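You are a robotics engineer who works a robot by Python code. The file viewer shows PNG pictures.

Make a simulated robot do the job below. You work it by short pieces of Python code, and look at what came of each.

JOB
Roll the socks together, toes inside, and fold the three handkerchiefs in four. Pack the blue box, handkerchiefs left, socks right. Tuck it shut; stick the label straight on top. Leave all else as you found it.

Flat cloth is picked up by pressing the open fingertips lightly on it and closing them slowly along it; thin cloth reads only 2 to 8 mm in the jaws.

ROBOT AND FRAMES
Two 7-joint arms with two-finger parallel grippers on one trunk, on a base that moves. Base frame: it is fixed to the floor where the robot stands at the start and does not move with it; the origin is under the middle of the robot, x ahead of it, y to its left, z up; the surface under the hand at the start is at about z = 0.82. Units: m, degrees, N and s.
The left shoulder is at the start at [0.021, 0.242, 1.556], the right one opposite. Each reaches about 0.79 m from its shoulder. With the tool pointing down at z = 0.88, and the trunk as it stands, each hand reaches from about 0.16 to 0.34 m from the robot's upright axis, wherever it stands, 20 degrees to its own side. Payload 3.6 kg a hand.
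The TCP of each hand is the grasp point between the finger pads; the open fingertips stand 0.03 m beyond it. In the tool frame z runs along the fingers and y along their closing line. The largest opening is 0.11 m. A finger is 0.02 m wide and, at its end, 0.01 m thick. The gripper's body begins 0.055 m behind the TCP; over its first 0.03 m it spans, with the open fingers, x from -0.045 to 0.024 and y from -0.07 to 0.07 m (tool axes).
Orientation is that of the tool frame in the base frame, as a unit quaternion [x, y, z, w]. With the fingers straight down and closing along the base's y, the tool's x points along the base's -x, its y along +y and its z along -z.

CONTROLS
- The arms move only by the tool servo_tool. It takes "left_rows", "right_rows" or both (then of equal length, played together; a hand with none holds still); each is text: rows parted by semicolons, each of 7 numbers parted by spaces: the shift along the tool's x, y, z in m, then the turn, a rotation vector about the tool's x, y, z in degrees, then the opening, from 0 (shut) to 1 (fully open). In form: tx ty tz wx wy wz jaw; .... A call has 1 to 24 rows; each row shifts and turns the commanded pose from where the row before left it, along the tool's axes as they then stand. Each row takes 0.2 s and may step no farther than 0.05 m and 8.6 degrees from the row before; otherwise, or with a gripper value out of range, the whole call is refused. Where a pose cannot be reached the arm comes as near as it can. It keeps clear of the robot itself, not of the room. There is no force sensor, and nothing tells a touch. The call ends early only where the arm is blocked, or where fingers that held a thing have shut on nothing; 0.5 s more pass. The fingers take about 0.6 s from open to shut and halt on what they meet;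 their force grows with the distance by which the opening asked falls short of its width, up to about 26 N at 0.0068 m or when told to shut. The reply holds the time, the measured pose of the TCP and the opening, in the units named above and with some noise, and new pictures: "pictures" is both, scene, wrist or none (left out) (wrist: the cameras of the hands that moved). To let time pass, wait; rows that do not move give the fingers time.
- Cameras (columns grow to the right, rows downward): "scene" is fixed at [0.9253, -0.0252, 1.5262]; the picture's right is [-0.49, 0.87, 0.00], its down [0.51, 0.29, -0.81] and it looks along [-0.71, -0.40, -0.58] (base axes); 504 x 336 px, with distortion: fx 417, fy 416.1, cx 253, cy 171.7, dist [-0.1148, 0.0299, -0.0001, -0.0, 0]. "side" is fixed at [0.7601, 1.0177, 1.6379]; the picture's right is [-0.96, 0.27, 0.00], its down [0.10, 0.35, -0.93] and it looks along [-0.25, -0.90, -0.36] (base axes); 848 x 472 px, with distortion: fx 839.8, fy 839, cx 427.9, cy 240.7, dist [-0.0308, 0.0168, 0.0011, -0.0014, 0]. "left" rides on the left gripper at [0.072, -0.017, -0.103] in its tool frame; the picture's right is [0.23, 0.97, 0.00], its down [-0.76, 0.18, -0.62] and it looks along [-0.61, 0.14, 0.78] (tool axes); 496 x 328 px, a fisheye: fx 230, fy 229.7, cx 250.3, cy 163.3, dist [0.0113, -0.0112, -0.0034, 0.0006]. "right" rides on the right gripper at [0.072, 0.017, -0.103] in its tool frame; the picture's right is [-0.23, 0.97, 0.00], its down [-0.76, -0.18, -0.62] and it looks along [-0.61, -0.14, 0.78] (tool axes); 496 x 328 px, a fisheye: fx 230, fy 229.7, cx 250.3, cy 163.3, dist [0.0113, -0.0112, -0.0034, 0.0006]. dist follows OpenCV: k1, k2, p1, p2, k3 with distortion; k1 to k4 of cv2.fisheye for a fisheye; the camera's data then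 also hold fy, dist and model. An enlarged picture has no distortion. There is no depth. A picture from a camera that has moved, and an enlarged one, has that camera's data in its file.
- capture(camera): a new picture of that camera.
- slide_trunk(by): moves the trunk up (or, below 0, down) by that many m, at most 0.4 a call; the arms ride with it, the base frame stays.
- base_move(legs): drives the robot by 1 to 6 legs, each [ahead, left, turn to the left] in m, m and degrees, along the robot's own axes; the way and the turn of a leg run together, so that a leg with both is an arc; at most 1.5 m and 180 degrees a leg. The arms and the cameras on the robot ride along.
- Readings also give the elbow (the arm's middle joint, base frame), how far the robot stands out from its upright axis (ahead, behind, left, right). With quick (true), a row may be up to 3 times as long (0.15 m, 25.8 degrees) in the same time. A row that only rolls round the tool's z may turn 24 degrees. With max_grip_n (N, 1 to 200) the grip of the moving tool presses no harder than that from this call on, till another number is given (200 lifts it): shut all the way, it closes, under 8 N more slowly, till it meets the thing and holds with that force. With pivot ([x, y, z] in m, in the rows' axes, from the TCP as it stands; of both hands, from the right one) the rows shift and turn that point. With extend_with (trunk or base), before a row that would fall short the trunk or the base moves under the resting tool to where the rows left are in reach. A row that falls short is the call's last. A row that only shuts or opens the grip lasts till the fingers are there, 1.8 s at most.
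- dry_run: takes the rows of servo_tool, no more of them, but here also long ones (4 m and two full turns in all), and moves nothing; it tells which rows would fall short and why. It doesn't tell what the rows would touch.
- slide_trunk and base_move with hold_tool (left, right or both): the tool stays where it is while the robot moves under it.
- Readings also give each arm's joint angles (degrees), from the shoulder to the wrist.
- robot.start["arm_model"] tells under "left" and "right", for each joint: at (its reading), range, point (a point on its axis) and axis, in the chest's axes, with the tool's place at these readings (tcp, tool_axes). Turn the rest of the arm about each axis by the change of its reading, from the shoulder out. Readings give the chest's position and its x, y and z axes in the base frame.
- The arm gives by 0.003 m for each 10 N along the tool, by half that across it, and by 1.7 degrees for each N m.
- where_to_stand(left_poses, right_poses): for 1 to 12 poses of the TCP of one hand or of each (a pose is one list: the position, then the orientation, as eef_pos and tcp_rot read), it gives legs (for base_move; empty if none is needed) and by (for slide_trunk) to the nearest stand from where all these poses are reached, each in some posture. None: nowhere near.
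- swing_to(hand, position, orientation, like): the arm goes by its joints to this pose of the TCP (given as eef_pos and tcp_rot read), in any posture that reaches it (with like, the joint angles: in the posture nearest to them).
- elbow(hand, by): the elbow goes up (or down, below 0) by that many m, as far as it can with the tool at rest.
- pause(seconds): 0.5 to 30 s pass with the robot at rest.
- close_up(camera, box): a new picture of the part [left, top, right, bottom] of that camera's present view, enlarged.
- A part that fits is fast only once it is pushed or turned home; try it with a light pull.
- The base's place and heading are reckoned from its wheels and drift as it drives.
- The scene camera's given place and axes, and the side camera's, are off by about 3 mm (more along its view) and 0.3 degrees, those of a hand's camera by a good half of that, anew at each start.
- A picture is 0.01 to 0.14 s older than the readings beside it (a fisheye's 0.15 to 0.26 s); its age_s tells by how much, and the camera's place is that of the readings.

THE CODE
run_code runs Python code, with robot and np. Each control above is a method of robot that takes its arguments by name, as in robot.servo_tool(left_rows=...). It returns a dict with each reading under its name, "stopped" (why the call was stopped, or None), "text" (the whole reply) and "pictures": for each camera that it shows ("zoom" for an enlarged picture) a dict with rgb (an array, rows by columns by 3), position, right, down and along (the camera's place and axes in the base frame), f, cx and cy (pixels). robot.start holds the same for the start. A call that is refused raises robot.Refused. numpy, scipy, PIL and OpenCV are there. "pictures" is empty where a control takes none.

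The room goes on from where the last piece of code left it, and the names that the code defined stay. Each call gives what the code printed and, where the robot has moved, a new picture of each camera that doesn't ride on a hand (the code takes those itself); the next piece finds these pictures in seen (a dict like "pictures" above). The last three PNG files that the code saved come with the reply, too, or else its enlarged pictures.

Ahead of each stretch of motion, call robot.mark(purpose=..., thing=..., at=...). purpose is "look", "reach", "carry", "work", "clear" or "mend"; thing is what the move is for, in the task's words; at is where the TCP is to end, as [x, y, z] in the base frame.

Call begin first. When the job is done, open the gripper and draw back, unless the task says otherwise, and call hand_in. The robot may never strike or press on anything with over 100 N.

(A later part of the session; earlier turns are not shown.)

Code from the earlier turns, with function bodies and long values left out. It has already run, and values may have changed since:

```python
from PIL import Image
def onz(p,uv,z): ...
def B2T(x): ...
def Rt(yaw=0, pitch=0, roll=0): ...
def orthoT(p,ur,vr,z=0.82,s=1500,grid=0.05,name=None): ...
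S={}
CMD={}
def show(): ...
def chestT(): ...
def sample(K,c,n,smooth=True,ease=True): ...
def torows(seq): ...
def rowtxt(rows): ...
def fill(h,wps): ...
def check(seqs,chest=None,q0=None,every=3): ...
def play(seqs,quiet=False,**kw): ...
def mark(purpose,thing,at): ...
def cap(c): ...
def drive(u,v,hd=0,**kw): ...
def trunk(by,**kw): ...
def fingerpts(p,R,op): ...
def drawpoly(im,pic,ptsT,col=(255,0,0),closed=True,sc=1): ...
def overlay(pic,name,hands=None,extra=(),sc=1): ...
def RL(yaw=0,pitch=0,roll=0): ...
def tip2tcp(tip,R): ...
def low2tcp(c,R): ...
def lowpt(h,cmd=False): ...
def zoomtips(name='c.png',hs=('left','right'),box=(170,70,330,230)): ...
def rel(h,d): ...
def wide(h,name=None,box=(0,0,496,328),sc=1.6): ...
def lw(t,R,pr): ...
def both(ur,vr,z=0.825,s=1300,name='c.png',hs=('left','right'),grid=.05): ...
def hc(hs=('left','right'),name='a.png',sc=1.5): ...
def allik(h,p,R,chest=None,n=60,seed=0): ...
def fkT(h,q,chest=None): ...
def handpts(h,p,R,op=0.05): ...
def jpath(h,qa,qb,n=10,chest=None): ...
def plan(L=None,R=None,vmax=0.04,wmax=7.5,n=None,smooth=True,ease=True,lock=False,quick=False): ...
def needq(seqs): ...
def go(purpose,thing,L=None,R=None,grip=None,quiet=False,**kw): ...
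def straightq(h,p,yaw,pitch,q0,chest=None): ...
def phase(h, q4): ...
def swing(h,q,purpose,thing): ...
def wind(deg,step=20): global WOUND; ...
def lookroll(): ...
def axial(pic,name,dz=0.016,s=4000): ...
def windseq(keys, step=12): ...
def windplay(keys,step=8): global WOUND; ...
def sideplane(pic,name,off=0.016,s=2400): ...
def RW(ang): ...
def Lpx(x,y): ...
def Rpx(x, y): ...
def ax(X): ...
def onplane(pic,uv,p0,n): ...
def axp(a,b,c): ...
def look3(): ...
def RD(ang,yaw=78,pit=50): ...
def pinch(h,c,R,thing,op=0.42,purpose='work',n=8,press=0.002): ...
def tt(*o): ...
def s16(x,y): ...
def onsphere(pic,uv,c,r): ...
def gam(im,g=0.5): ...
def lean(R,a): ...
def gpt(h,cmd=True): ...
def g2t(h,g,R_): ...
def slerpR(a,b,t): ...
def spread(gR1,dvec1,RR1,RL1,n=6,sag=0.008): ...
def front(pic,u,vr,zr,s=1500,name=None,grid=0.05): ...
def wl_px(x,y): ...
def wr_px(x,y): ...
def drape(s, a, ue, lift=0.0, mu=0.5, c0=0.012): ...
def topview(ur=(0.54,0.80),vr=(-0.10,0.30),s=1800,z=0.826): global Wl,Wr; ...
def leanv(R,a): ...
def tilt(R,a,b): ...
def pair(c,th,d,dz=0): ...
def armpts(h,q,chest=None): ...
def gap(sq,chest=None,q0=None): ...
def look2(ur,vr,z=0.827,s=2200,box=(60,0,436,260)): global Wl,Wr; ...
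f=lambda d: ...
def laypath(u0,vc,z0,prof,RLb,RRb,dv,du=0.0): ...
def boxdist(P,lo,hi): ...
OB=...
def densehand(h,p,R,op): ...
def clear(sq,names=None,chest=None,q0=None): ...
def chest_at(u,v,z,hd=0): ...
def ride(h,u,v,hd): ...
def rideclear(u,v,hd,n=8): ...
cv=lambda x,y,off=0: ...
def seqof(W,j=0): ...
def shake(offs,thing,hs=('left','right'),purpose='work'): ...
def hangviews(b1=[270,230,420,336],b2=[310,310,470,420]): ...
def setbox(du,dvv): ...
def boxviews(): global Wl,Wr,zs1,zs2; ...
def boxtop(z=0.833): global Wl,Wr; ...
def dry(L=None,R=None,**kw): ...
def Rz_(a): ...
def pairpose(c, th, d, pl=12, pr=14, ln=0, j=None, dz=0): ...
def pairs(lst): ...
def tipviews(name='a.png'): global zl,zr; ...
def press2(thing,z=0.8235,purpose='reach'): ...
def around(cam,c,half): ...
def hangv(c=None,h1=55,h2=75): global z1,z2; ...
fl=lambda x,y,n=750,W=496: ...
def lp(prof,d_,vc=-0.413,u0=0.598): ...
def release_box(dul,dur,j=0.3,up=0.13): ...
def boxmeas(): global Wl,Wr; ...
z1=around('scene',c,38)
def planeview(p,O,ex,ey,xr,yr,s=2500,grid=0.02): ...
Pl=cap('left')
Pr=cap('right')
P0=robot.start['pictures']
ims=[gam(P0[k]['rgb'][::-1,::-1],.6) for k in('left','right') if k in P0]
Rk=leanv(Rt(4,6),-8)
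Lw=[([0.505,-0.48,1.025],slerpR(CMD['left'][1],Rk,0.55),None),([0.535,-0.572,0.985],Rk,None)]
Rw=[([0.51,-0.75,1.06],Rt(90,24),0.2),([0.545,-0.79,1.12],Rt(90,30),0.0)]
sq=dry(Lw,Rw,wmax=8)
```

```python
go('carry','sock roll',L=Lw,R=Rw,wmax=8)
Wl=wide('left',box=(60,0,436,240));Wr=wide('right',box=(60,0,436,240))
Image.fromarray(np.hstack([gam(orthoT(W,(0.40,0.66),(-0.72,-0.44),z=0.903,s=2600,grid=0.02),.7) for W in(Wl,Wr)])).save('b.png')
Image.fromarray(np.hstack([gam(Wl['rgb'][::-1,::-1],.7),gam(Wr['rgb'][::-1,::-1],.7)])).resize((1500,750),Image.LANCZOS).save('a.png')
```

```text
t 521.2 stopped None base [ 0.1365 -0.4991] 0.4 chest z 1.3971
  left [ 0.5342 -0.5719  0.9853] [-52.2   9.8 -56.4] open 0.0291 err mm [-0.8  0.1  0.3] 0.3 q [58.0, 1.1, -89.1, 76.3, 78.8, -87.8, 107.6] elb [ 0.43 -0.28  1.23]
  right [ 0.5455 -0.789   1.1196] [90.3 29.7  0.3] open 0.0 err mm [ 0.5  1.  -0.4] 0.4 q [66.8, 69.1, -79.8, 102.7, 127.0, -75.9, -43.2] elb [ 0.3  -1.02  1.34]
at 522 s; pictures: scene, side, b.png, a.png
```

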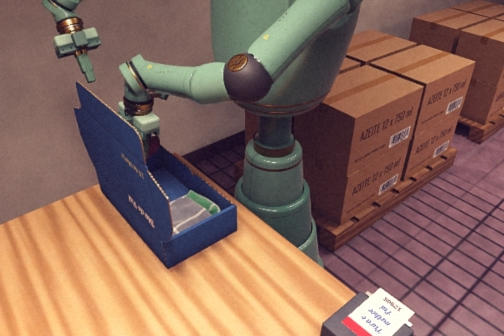

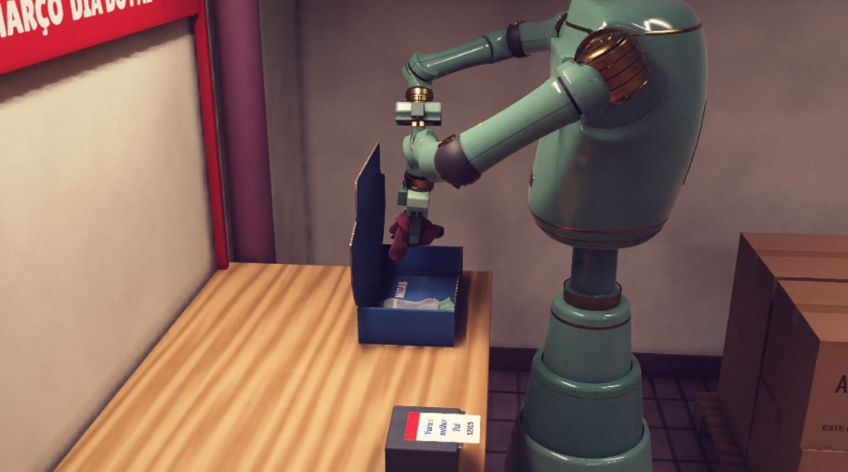

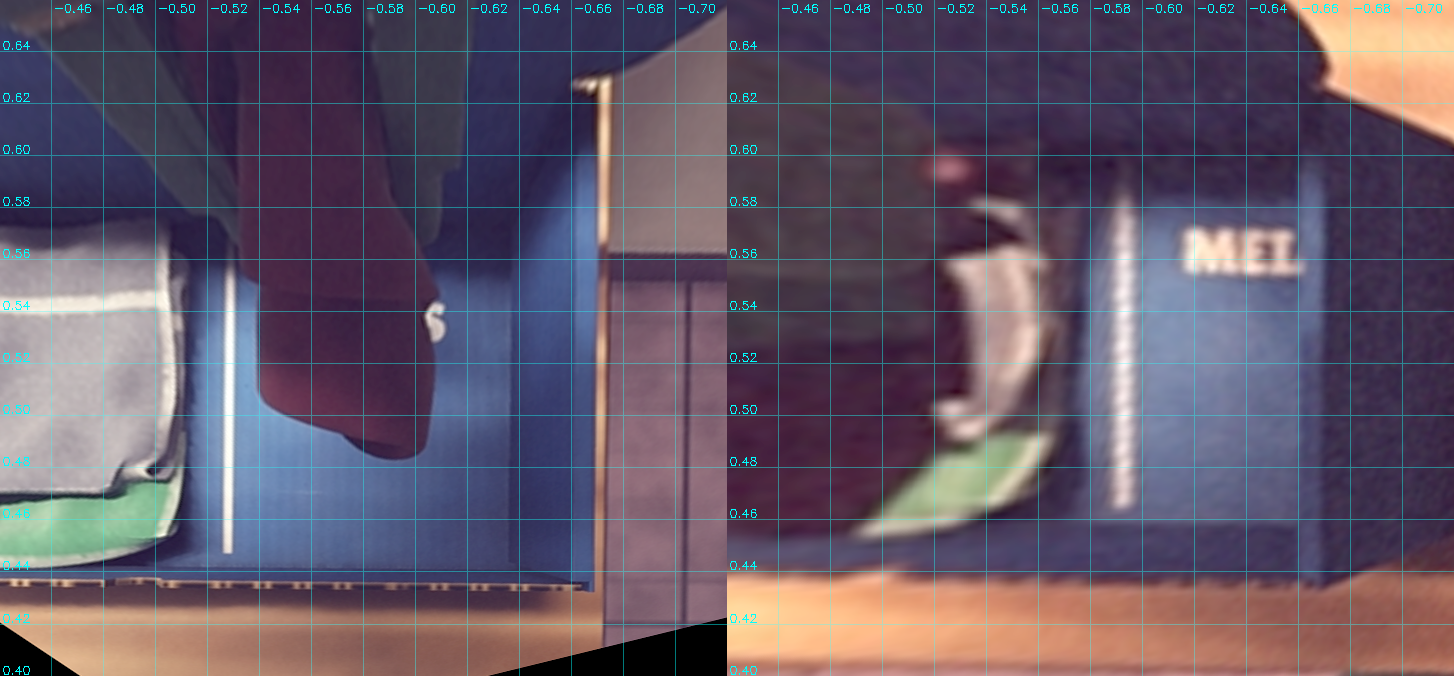

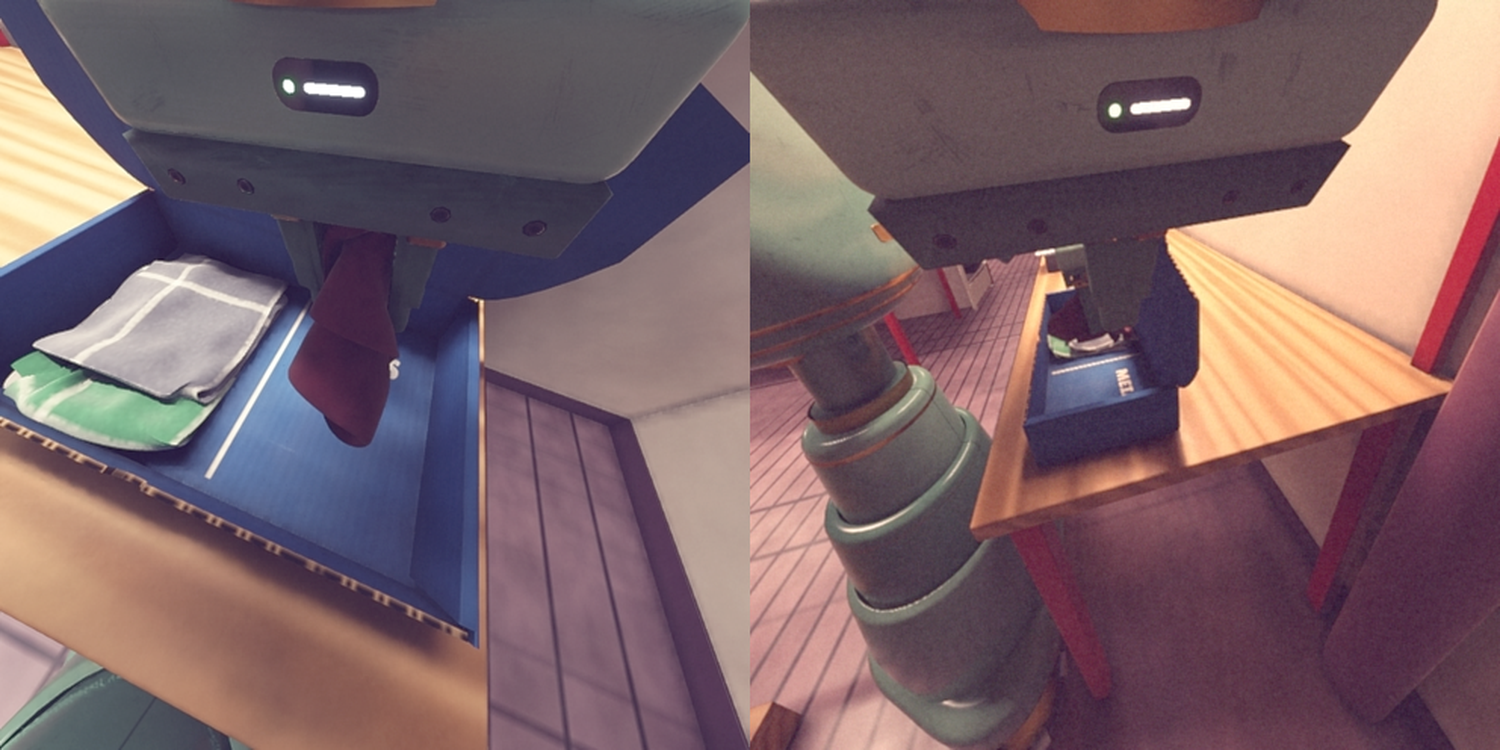

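```python
c=CMD['left'][0]-[0,0,0.02]
z2=around('side',c,45);Image.fromarray(gam(z2['rgb'],.5)).resize((1272,712),Image.LANCZOS).save('a.png')
zr=wide('right',box=(215,95,300,175));Image.fromarray(gam(zr['rgb'][::-1,::-1],.5)).resize((700,700),Image.LANCZOS).save('b.png')
```

```text
at 522 s; pictures: a.png, b.png
```

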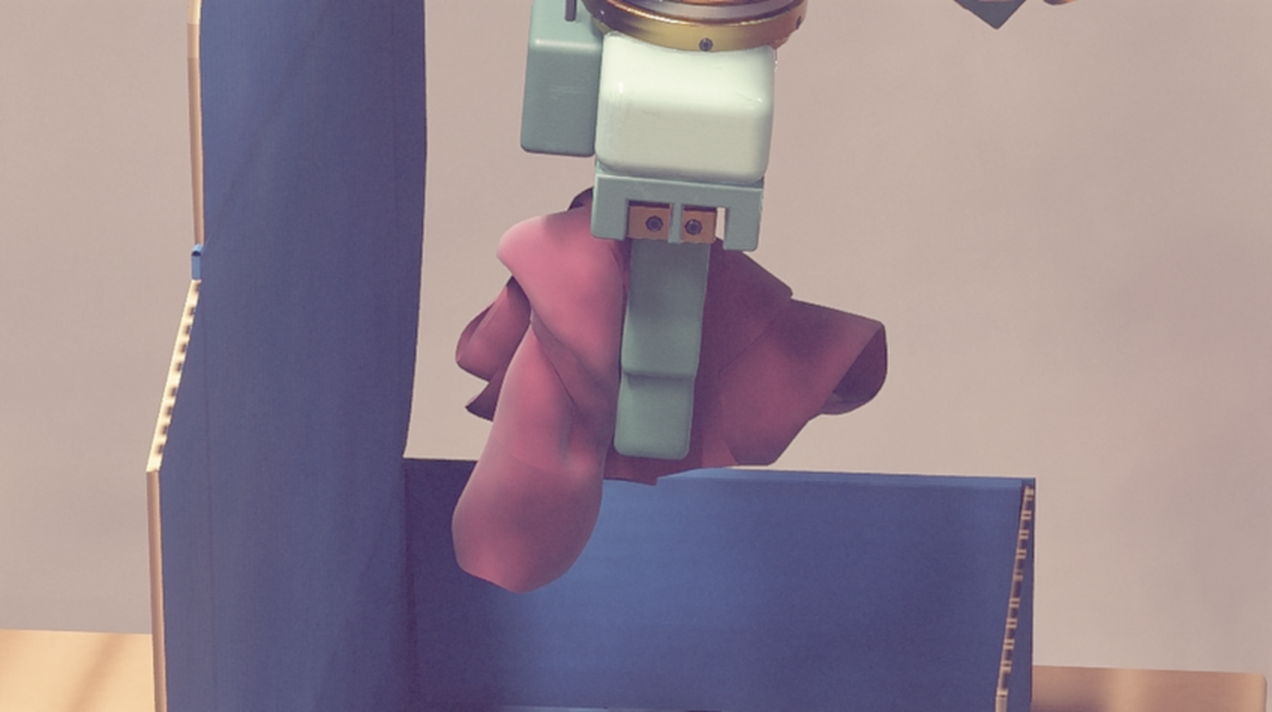

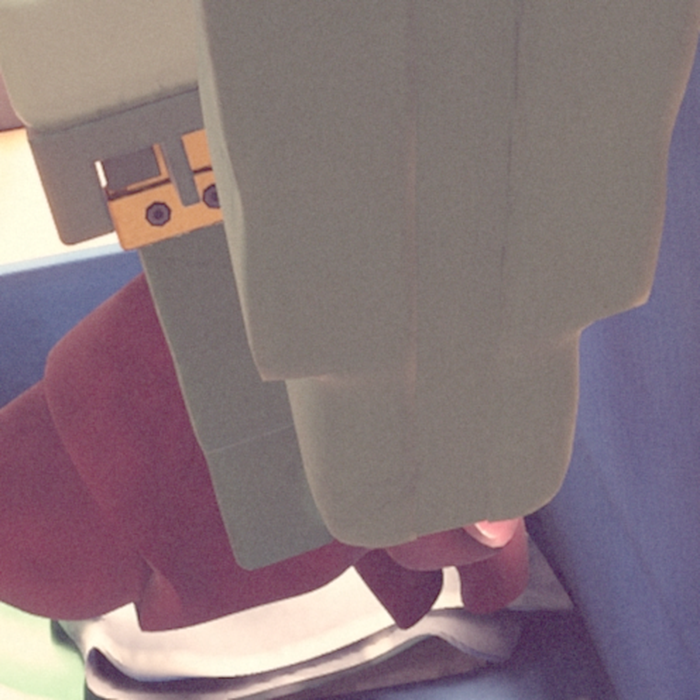

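```python
setbox(0.007,-0.019)
Rk=leanv(Rt(4,4),-7)
Lw=[([0.523,-0.602,0.935],Rk,None),([0.521,-0.607,0.895],Rk,None),([0.529,-0.594,0.877],Rk,None),([0.537,-0.58,0.863],Rk,None)]
sq=dry(Lw,None,vmax=0.018);clear(sq)
go('carry','sock roll',L=Lw,vmax=0.018)
def sockv():
    z2=around('side',[0.53,-0.58,0.87],45);zl=wide('left',box=(110,20,390,230));z1=around('scene',[0.53,-0.58,0.87],40)
    Image.fromarray(np.hstack([np.array(Image.fromarray(gam(z2['rgb'],.5)).resize((1000,560),Image.LANCZOS)),np.array(Image.fromarray(gam(zl['rgb'][::-1,::-1],.5)).resize((560,560),Image.LANCZOS))])).save('a.png')
sockv()
```

```text
every row is in reach
left {'lid': (0.043, 10, 'hand'), 'fwall': (0.043, 10, 'hand'), 'rwall': (0.019, 6, 'hand')}
t 524.1 stopped None base [ 0.1364 -0.4991] 0.4 chest z 1.3971
  left [ 0.536  -0.5801  0.8639] [-58.9   8.1 -63.2] open 0.0292 err mm [-1.  -0.1  0.9] 0.3 q [47.5, -11.8, -90.2, 41.4, 70.5, -67.2, 84.1] elb [ 0.38 -0.34  1.19]
  right [ 0.5455 -0.7895  1.1199] [89.9 30.1 -0.3] open 0.0 err mm [ 0.5  0.5 -0.1] 0.2 q [66.5, 69.3, -79.7, 102.7, 127.2, -75.5, -43.8] elb [ 0.29 -1.02  1.34]
at 524 s; pictures: scene, side, a.png
```

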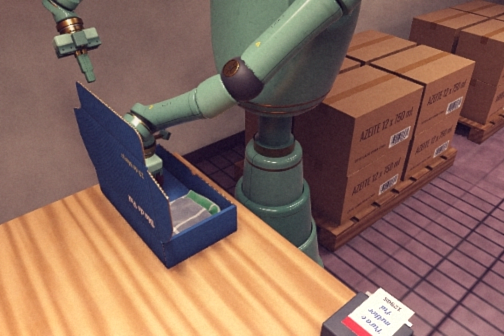

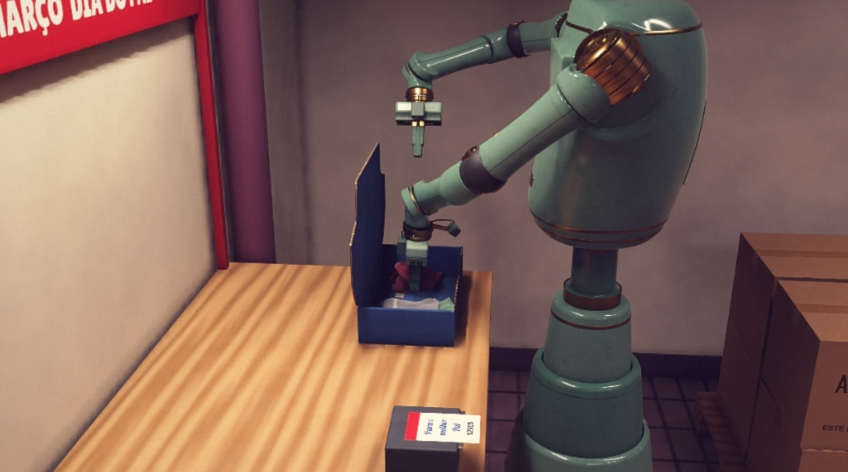

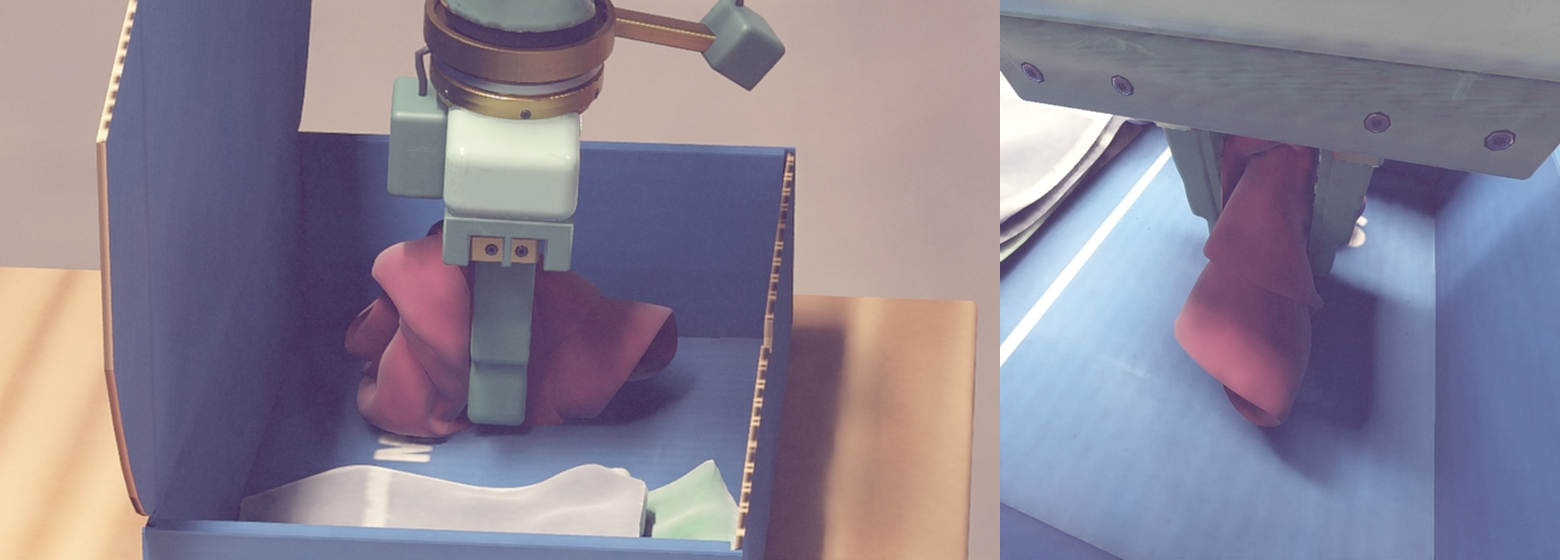

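```python
go('clear','sock roll',L=[(rel('left',[0,0,-0.002]),None,0.4),(None,None,0.6),(None,None,0.82)],n=5,ease=False,grip=200,quiet=True)
Lw=[(rel('left',[-0.002,0.004,0.05]),None,None),(rel('left',[-0.008,0.015,0.115]),None,None)]
clear(plan(L=Lw))
go('clear','sock roll',L=Lw,vmax=0.025)
sockv()
```

```text
left {'lid': (0.043, 0, 'hand'), 'fwall': (0.041, 0, 'hand'), 'rwall': (0.015, 0, 'hand')}
t 527.7 stopped None base [ 0.1364 -0.4991] 0.4 chest z 1.3971
  left [ 0.5282 -0.5641  0.9758] [-58.7   8.  -62.9] open 0.0902 err mm [-0.8  0.9 -0.2] 0.2 q [57.0, 1.6, -89.0, 75.9, 80.0, -88.5, 106.7] elb [ 0.42 -0.27  1.22]
  right [ 0.5451 -0.7893  1.1194] [89.9 30.1 -0.3] open 0.0 err mm [ 0.1  0.7 -0.6] 0.2 q [66.4, 69.4, -79.7, 102.8, 127.1, -75.3, -43.9] elb [ 0.29 -1.02  1.34]
at 528 s; pictures: scene, side, a.png
```

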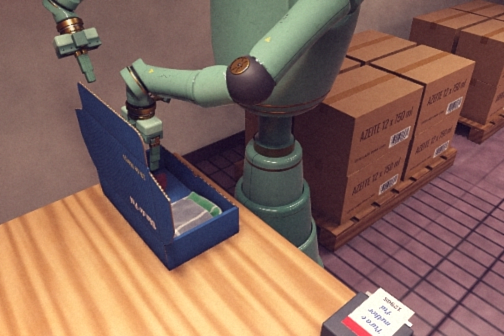

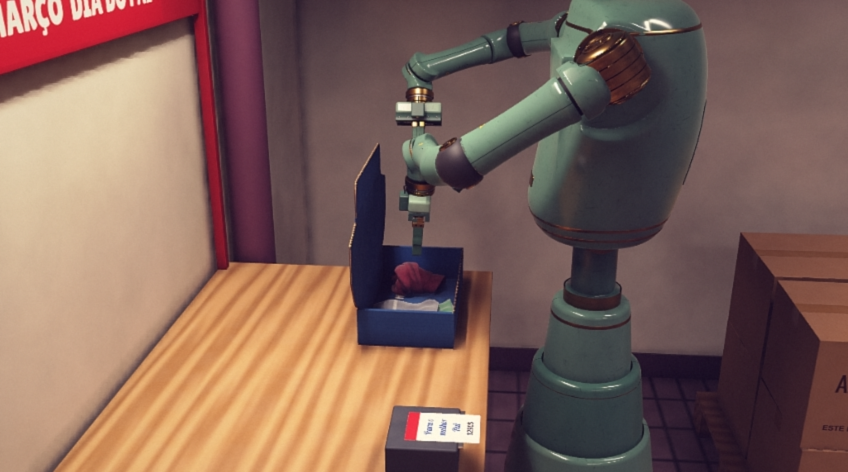

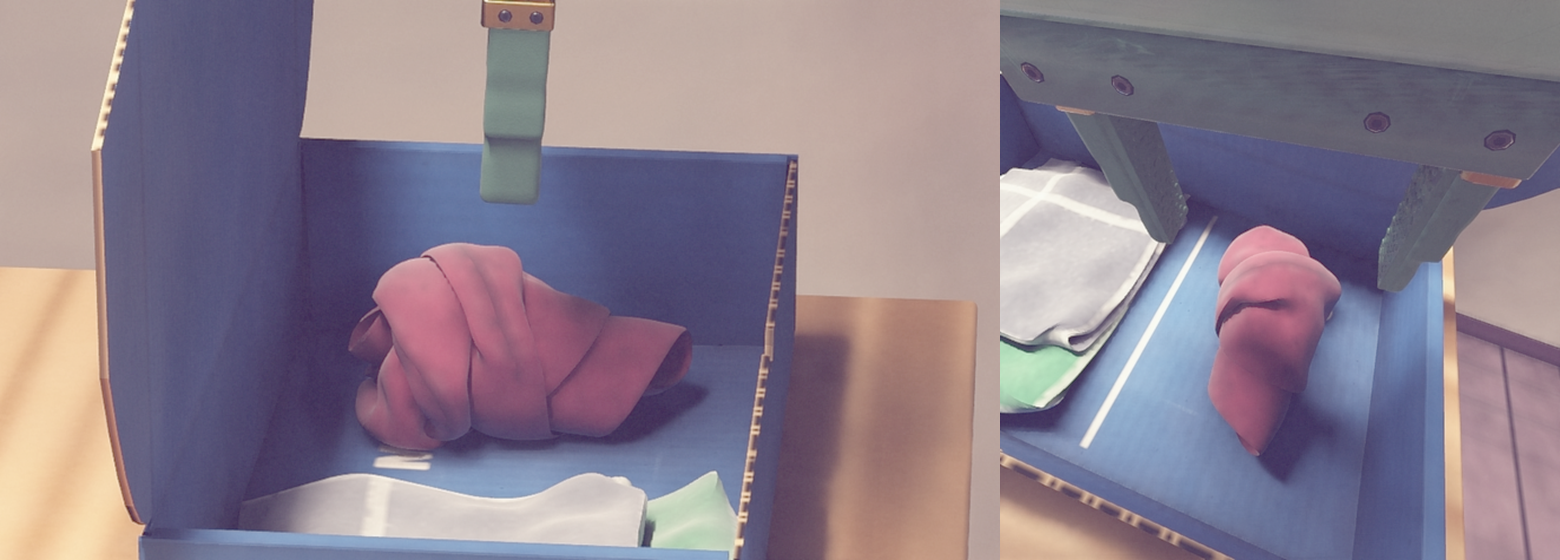

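```python
Wl=wide('left',box=(60,0,436,240));Wr=wide('right',box=(150,40,330,220))
Image.fromarray(planeview(Wl,[0,0,0.903],[0,1,0],[1,0,0],(-0.28,-0.72),(0.40,0.66),s=2800)).save('b.png')
Image.fromarray(gam(Wr['rgb'][::-1,::-1],.6)).resize((992,992),Image.LANCZOS).save('a.png')
zd=robot.close_up(camera='side',box=[320,135,480,350])['pictures']['zoom'];Image.fromarray(gam(zd['rgb'],.6)).resize((1696,950),Image.LANCZOS).crop((500,0,1200,950)).save('c.png')
```

```text
at 528 s; pictures: b.png, a.png, c.png
```

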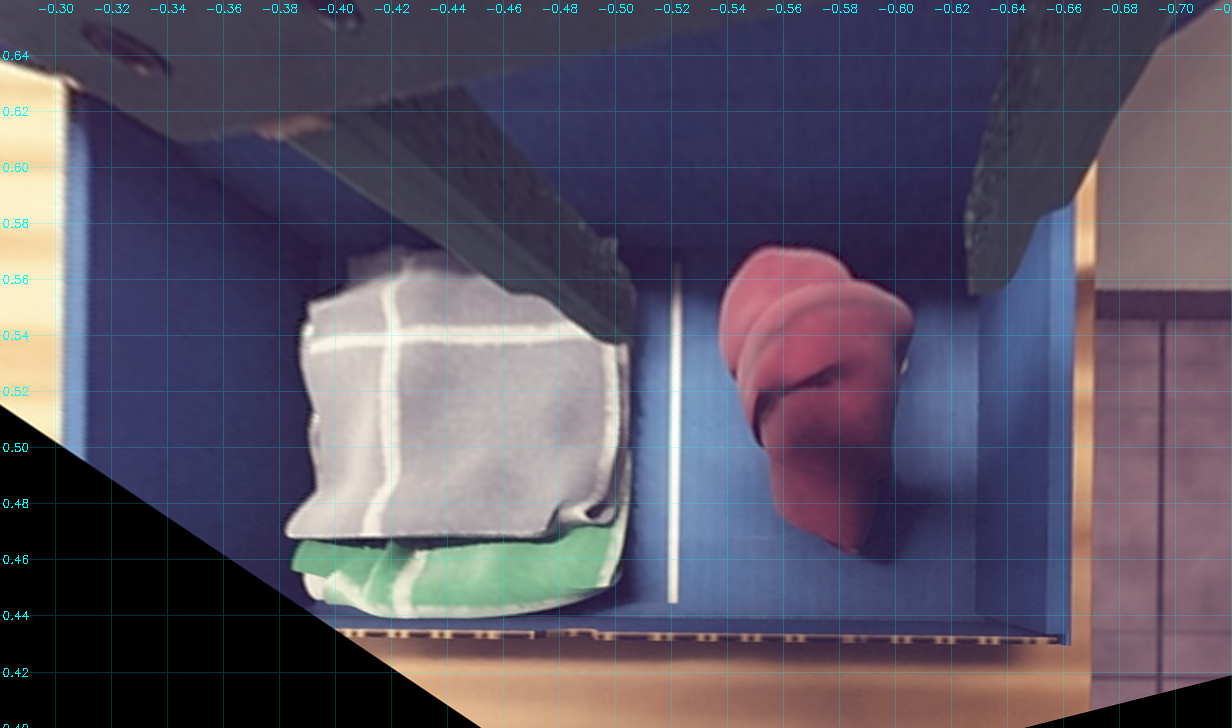

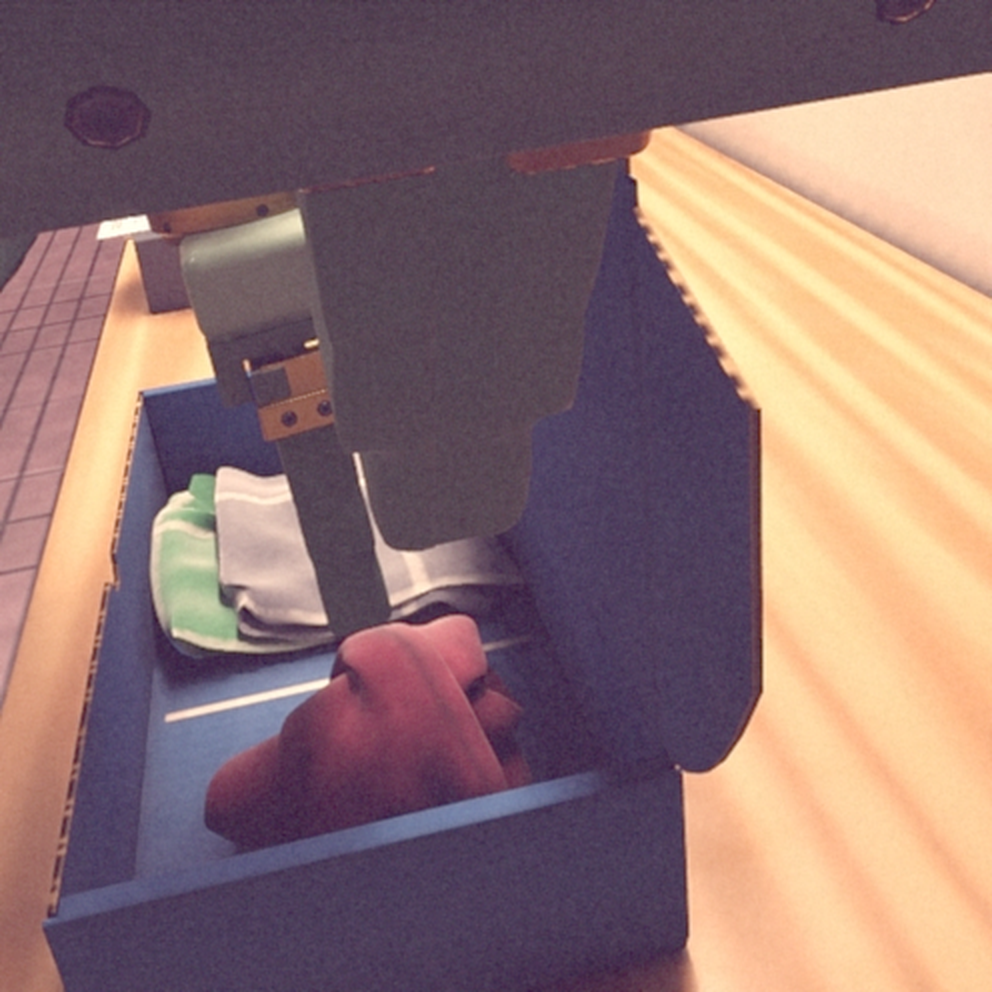

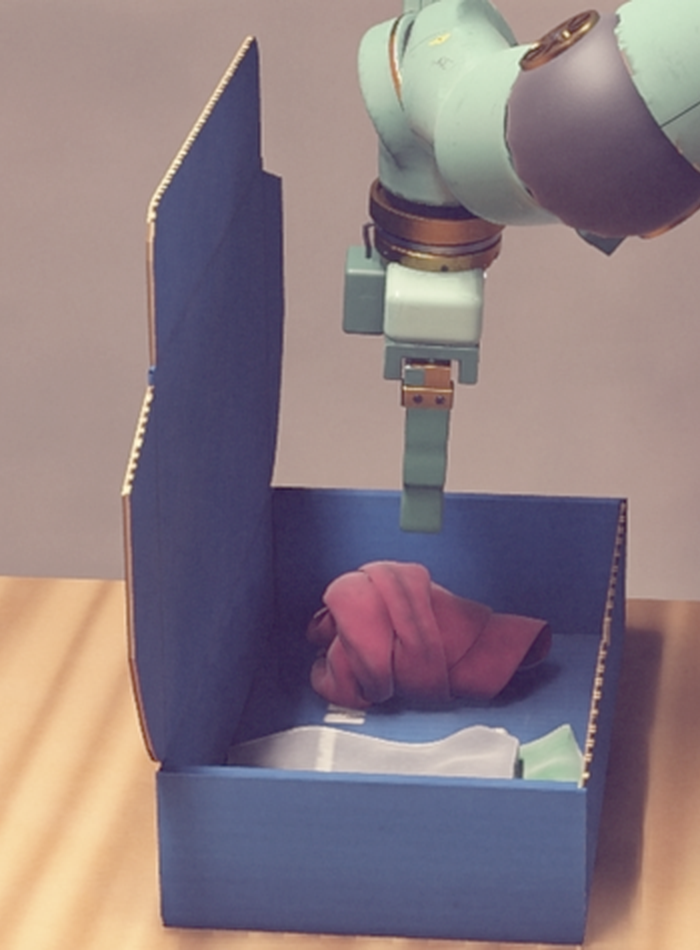

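```python
f9=lambda x,y,n=992,W=496:np.array([W-1-x*W/n,W-1-y*W/n])
for nm,a in[('wing top outer',(760,408)),('wing low outer',(762,690)),('hinge corner',(680,768)),('notch',(637,205))]: print(nm,onplane(Wr,f9(*a),[0.627,0,0],np.array([1.,0,0])))
setbox(0.006,-0.011)
CR={'left':np.array([0.630,-0.322,0.90]),'right':np.array([0.627,-0.646,0.90])}
def wingpose(h,th,n=0.053,r=0.13,beta=25,back=0.0,off=0.0):
    s=1 if h=='left' else -1
    R0=Rt(-90*s,beta);Rz=Rz_(s*th);R_=Rz@R0
    tip=CR[h]+Rz@np.array([off,s*n,0])+[0,0,r]
    return tip-R_[:,2]*(0.03+back),R_
pl,Rl=wingpose('left',0,back=0.06);pr,Rr=wingpose('right',0,back=0.06);print(pl,pr)
Lw=[([0.505,-0.48,1.05],slerpR(CMD['left'][1],Rl,0.3),0.6),([0.51,-0.32,1.11],slerpR(CMD['left'][1],Rl,0.75),0.4),([0.575,-0.225,1.125],Rl,0.3),(pl,Rl,0.3)]
Rw=[([0.59,-0.765,1.125],slerpR(CMD['right'][1],Rr,.6),0.2),(pr,Rr,0.3)]
OB['rwing']=([0.621,-0.722,0.9],[0.634,-0.646,1.06])
sq=dry(Lw,Rw,vmax=0.04,wmax=8);gap(sq);clear(sq);qq=check(sq,every=100)
s2={h:[(*wingpose(h,t),0.08) for t in(0,30,60,90,110,122)] for h in('left','right')};check(s2,q0=qq,every=1);gap(s2,q0=qq);clear(s2,names=['lid'],q0=qq)
```

```text
wing top outer [ 0.627  -0.7098  1.0537]
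wing low outer [ 0.627  -0.7113  0.9761]
hinge corner [ 0.627  -0.6571  0.8972]
notch [ 0.627  -0.64    1.0806]
[ 0.63   -0.231   1.1116] [ 0.627  -0.737   1.1116]
every row is in reach
gaps arm-arm, arm-hand, hand-hand [0.221 0.167 0.146] [0 0 0]
left {'wing': (0.034, 15, 'hand'), 'lid': (0.046, 9, 'hand'), 'rwall': (0.057, 0, 'hand')}
right {'lid': (0.047, 15, 'hand'), 'rwing': (0.032, 15, 'hand')}
left 0 [ 0.529 -0.565  0.976] [ 57.   1. -89.  75.  80. -89. 106.] 0.0001 [ 0.42 -0.27  1.22]
left 15 [ 0.63  -0.231  1.112] [ 66.  50. -71.  82. 122. -89. -38.] 0.0 [ 0.37 -0.03  1.31]
left worst 0.0002
right 0 [ 0.545 -0.79   1.12 ] [ 67.  69. -80. 103. 127. -76. -44.] 0.0 [ 0.3  -1.02  1.34]
right 15 [ 0.627 -0.737  1.112] [ 72.  50. -82.  86. 123. -81. -37.] 0.0001 [ 0.38 -0.96  1.33]
right worst 0.0002
left 0 [ 0.63  -0.256  1.057] [ 60.  45. -72.  79. 116. -82. -41.] 0.0001 [ 0.37 -0.05  1.28]
left 1 [ 0.597 -0.265  1.057] [ 57.  54. -75. 100.  94. -66.  -0.] 0.0001 [ 0.34 -0.02  1.29]
left 2 [ 0.573 -0.289  1.057] [ 55.  53. -77. 113.  70. -72.  53.] 0.0 [ 0.33 -0.02  1.28]
left 3 [ 0.564 -0.322  1.057] [ 54.  43. -78. 116.  65. -97. 101.] 0.0001 [ 0.36 -0.06  1.25]
left 4 [ 0.568 -0.344  1.057] [  54.   34.  -78.  111.   71. -114.  130.] 0.0 [ 0.39 -0.1   1.24]
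left 5 [ 0.574 -0.357  1.057] [  55.   28.  -78.  106.   76. -123.  145.] 0.0 [ 0.4  -0.13  1.23]
left worst 0.0001
right 0 [ 0.627 -0.712  1.057] [ 67.  45. -83.  82. 117. -75. -40.] 0.0001 [ 0.39 -0.94  1.3 ]
right 1 [ 0.594 -0.703  1.057] [ 66.  54. -88. 102.  92. -60.   5.] 0.0 [ 0.36 -0.97  1.31]
right 2 [ 0.57  -0.679  1.057] [ 64.  52. -89. 115.  68. -69.  61.] 0.0 [ 0.36 -0.96  1.3 ]
right 3 [ 0.561 -0.646  1.057] [ 62.  41. -89. 116.  66. -95. 109.] 0.0 [ 0.39 -0.92  1.27]
right 4 [ 0.565 -0.624  1.057] [  63.   31.  -88.  111.   74. -111.  137.] 0.0 [ 0.41 -0.87  1.26]
right 5 [ 0.571 -0.611  1.057] [  63.   26.  -88.  105.   79. -118.  151.] 0.0001 [ 0.43 -0.85  1.26]
right worst 0.0001
gaps arm-arm, arm-hand, hand-hand [0.069 0.078 0.037] [5 5 5]
left {'lid': (0.012, 5, 'hand')}
right {'lid': (0.015, 5, 'hand')}
at 528 s; pictures: scene, side
```

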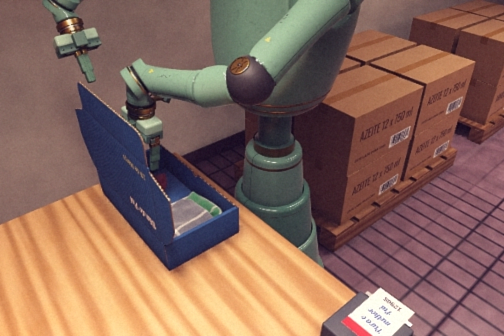

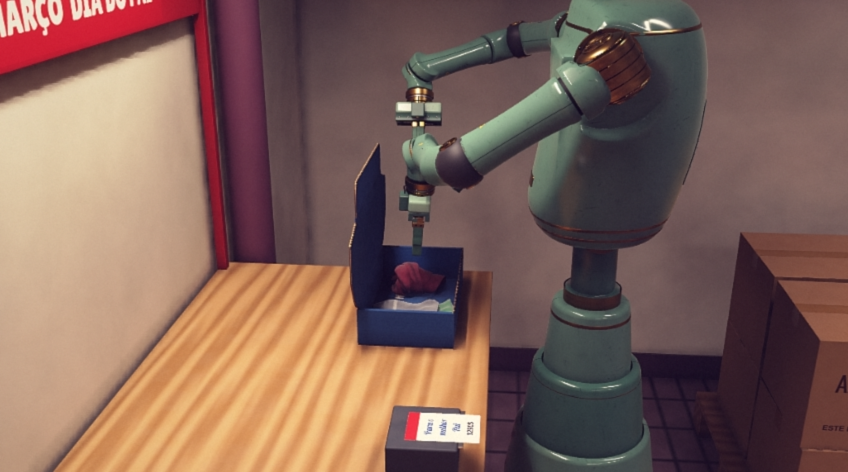

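```python
go('reach','box side wings',L=Lw,R=Rw,vmax=0.04,wmax=8)
Wl=wide('left',box=(140,10,360,230));Wr=wide('right',box=(140,10,360,230))
Image.fromarray(np.hstack([gam(Wl['rgb'][::-1,::-1],.6),gam(Wr['rgb'][::-1,::-1],.6)])).resize((1800,900),Image.LANCZOS).save('a.png')
```

```text
t 531.3 stopped None base [ 0.1364 -0.4991] 0.4 chest z 1.3981
  left [ 0.63   -0.23    1.1113] [-90.3  25.1   0. ] open 0.0332 err mm [-0.   1.  -0.3] 0.3 q [65.1, 49.7, -70.2, 82.0, 122.5, -89.5, -38.0] elb [ 0.37 -0.03  1.31]
  right [ 0.6267 -0.7365  1.1116] [89.5 25.1 -0.5] open 0.034 err mm [-0.3  0.6  0. ] 0.2 q [72.6, 50.7, -82.6, 85.8, 123.3, -80.4, -37.2] elb [ 0.38 -0.96  1.33]
at 531 s; pictures: scene, side, a.png
```

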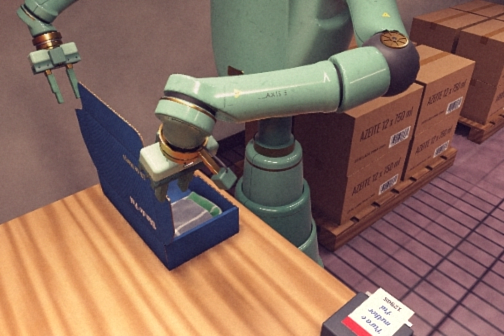

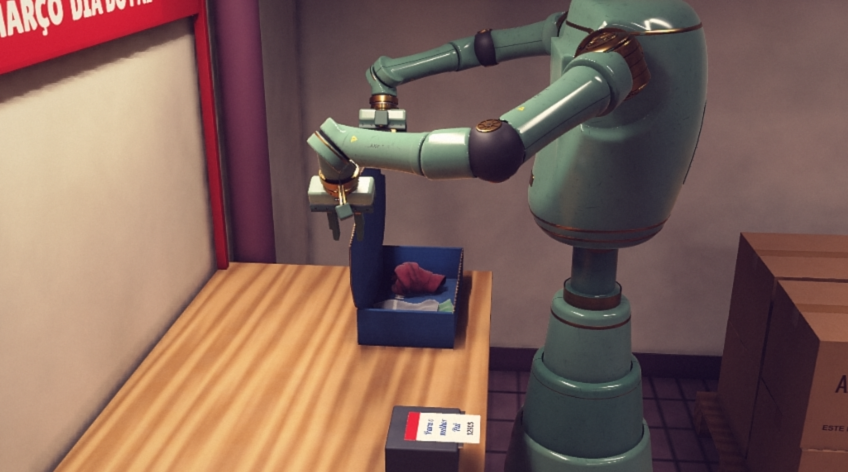

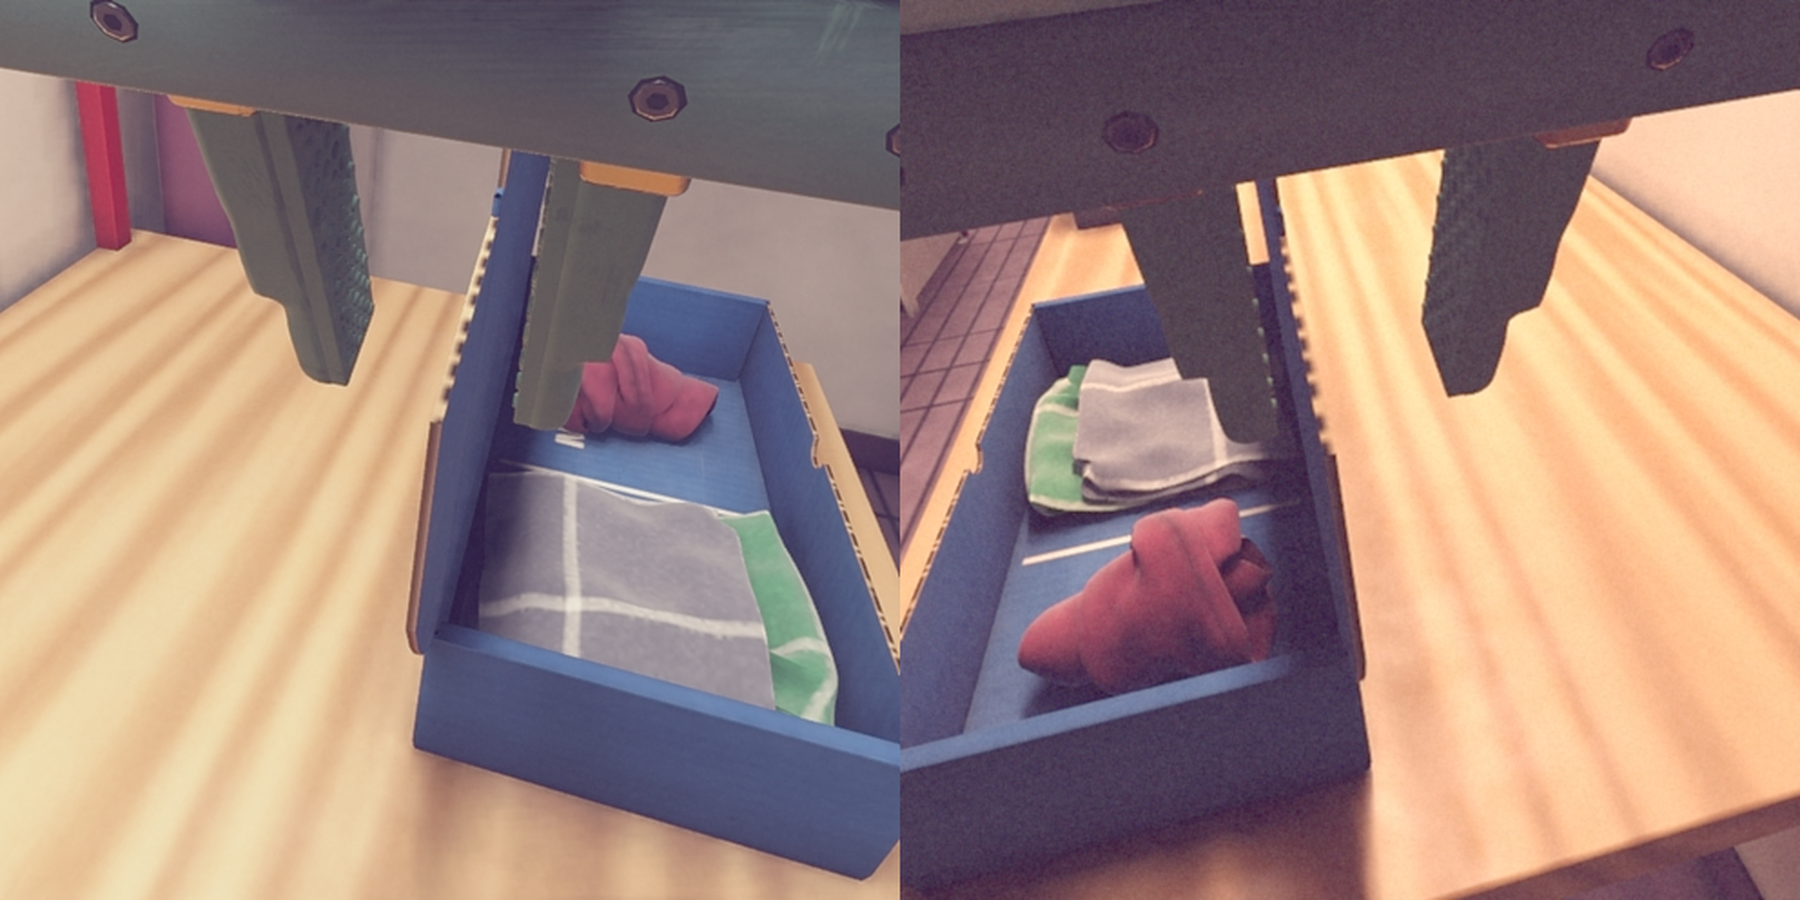

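```python
for nm,W,a,z in[('L top outer',Wl,(437,422),1.057),('L low outer',Wl,(412,632),0.98),('L crease top',Wl,(497,205),1.087),('L bottom corner',Wl,(414,746),0.824),('L front bottom',Wl,(863,878),0.824),('L far front top',Wl,(770,302),0.904),
                ('R top outer',Wr,(433,455),1.057),('R low outer',Wr,(463,675),0.98),('R crease top',Wr,(380,205),1.087),('R bottom corner',Wr,(469,768),0.824),('R far front top',Wr,(131,304),0.904)]:
    print(nm,B2T(onz(W,f9(*a,n=900),z)))
```

```text
L top outer [ 0.6338 -0.2577  1.057 ]
L low outer [ 0.6338 -0.2561  0.98  ]
L crease top [ 0.6327 -0.3274  1.087 ]
L bottom corner [ 0.6346 -0.3112  0.824 ]
L front bottom [ 0.4411 -0.3085  0.824 ]
L far front top [ 0.4356 -0.6608  0.904 ]
R top outer [ 0.6217 -0.7172  1.057 ]
R low outer [ 0.6214 -0.7205  0.98  ]
R crease top [ 0.6237 -0.6349  1.087 ]
R bottom corner [ 0.6244 -0.6622  0.824 ]
R far front top [ 0.4406 -0.3095  0.904 ]
at 531 s; pictures: none, as the robot has not moved
```

```python
CR={'left':np.array([0.633,-0.327,0.90]),'right':np.array([0.622,-0.647,0.90])}
def wp(h,th,j,**k):
    s=1 if h=='left' else -1
    return (*wingpose(h,th-1.0*s,**k),j)
go('reach','box side wings',L=[wp('left',0,0.22,back=0.03),wp('left',0,0.15),wp('left',0,0.08)],R=[wp('right',0,0.22,back=0.03),wp('right',0,0.15),wp('right',0,0.08)],vmax=0.02,lock=True,quiet=True)
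go('work','box side wings',L=[wp('left',t,0.08) for t in range(10,61,10)],R=[wp('right',t,0.08) for t in range(10,61,10)],wmax=7,lock=True)
def lidv(b1=[50,70,260,280],b2=[300,135,500,355]):
    global z1,z2,Wl,Wr
    z1=robot.close_up(camera='scene',box=b1)['pictures']['zoom'];z2=robot.close_up(camera='side',box=b2)['pictures']['zoom']
    A=np.array(Image.fromarray(gam(z1['rgb'],.7)).resize((1008,672),Image.LANCZOS))[:,130:880];B=np.array(Image.fromarray(gam(z2['rgb'],.65)).resize((1200,672),Image.LANCZOS))[:,230:980]
    Image.fromarray(np.hstack([A,B])).save('a.png')
    Wl=wide('left',box=(110,0,390,240));Wr=wide('right',box=(110,0,390,240))
    Image.fromarray(np.hstack([gam(Wl['rgb'][::-1,::-1],.55),gam(Wr['rgb'][::-1,::-1],.55)])).resize((1400,700),Image.LANCZOS).save('c.png')
lidv()
```

```text
t 535.5 stopped None base [ 0.1365 -0.4991] 0.4 chest z 1.397
  left [ 0.5773 -0.2917  1.0568] [-31.5  25.   -0.4] open 0.0091 err mm [ 0.6  1.4 -0.4] 0.2 q [54.9, 52.8, -76.8, 112.4, 71.2, -72.0, 51.1] elb [ 0.34 -0.02  1.28]
  right [ 0.565  -0.6792  1.0568] [29.7 25.2  0.8] open 0.0088 err mm [ 0.4 -0.4 -0.4] 0.4 q [63.7, 52.3, -89.2, 116.1, 67.0, -69.6, 63.0] elb [ 0.36 -0.97  1.3 ]
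at 536 s; pictures: scene, side, a.png, c.png
```

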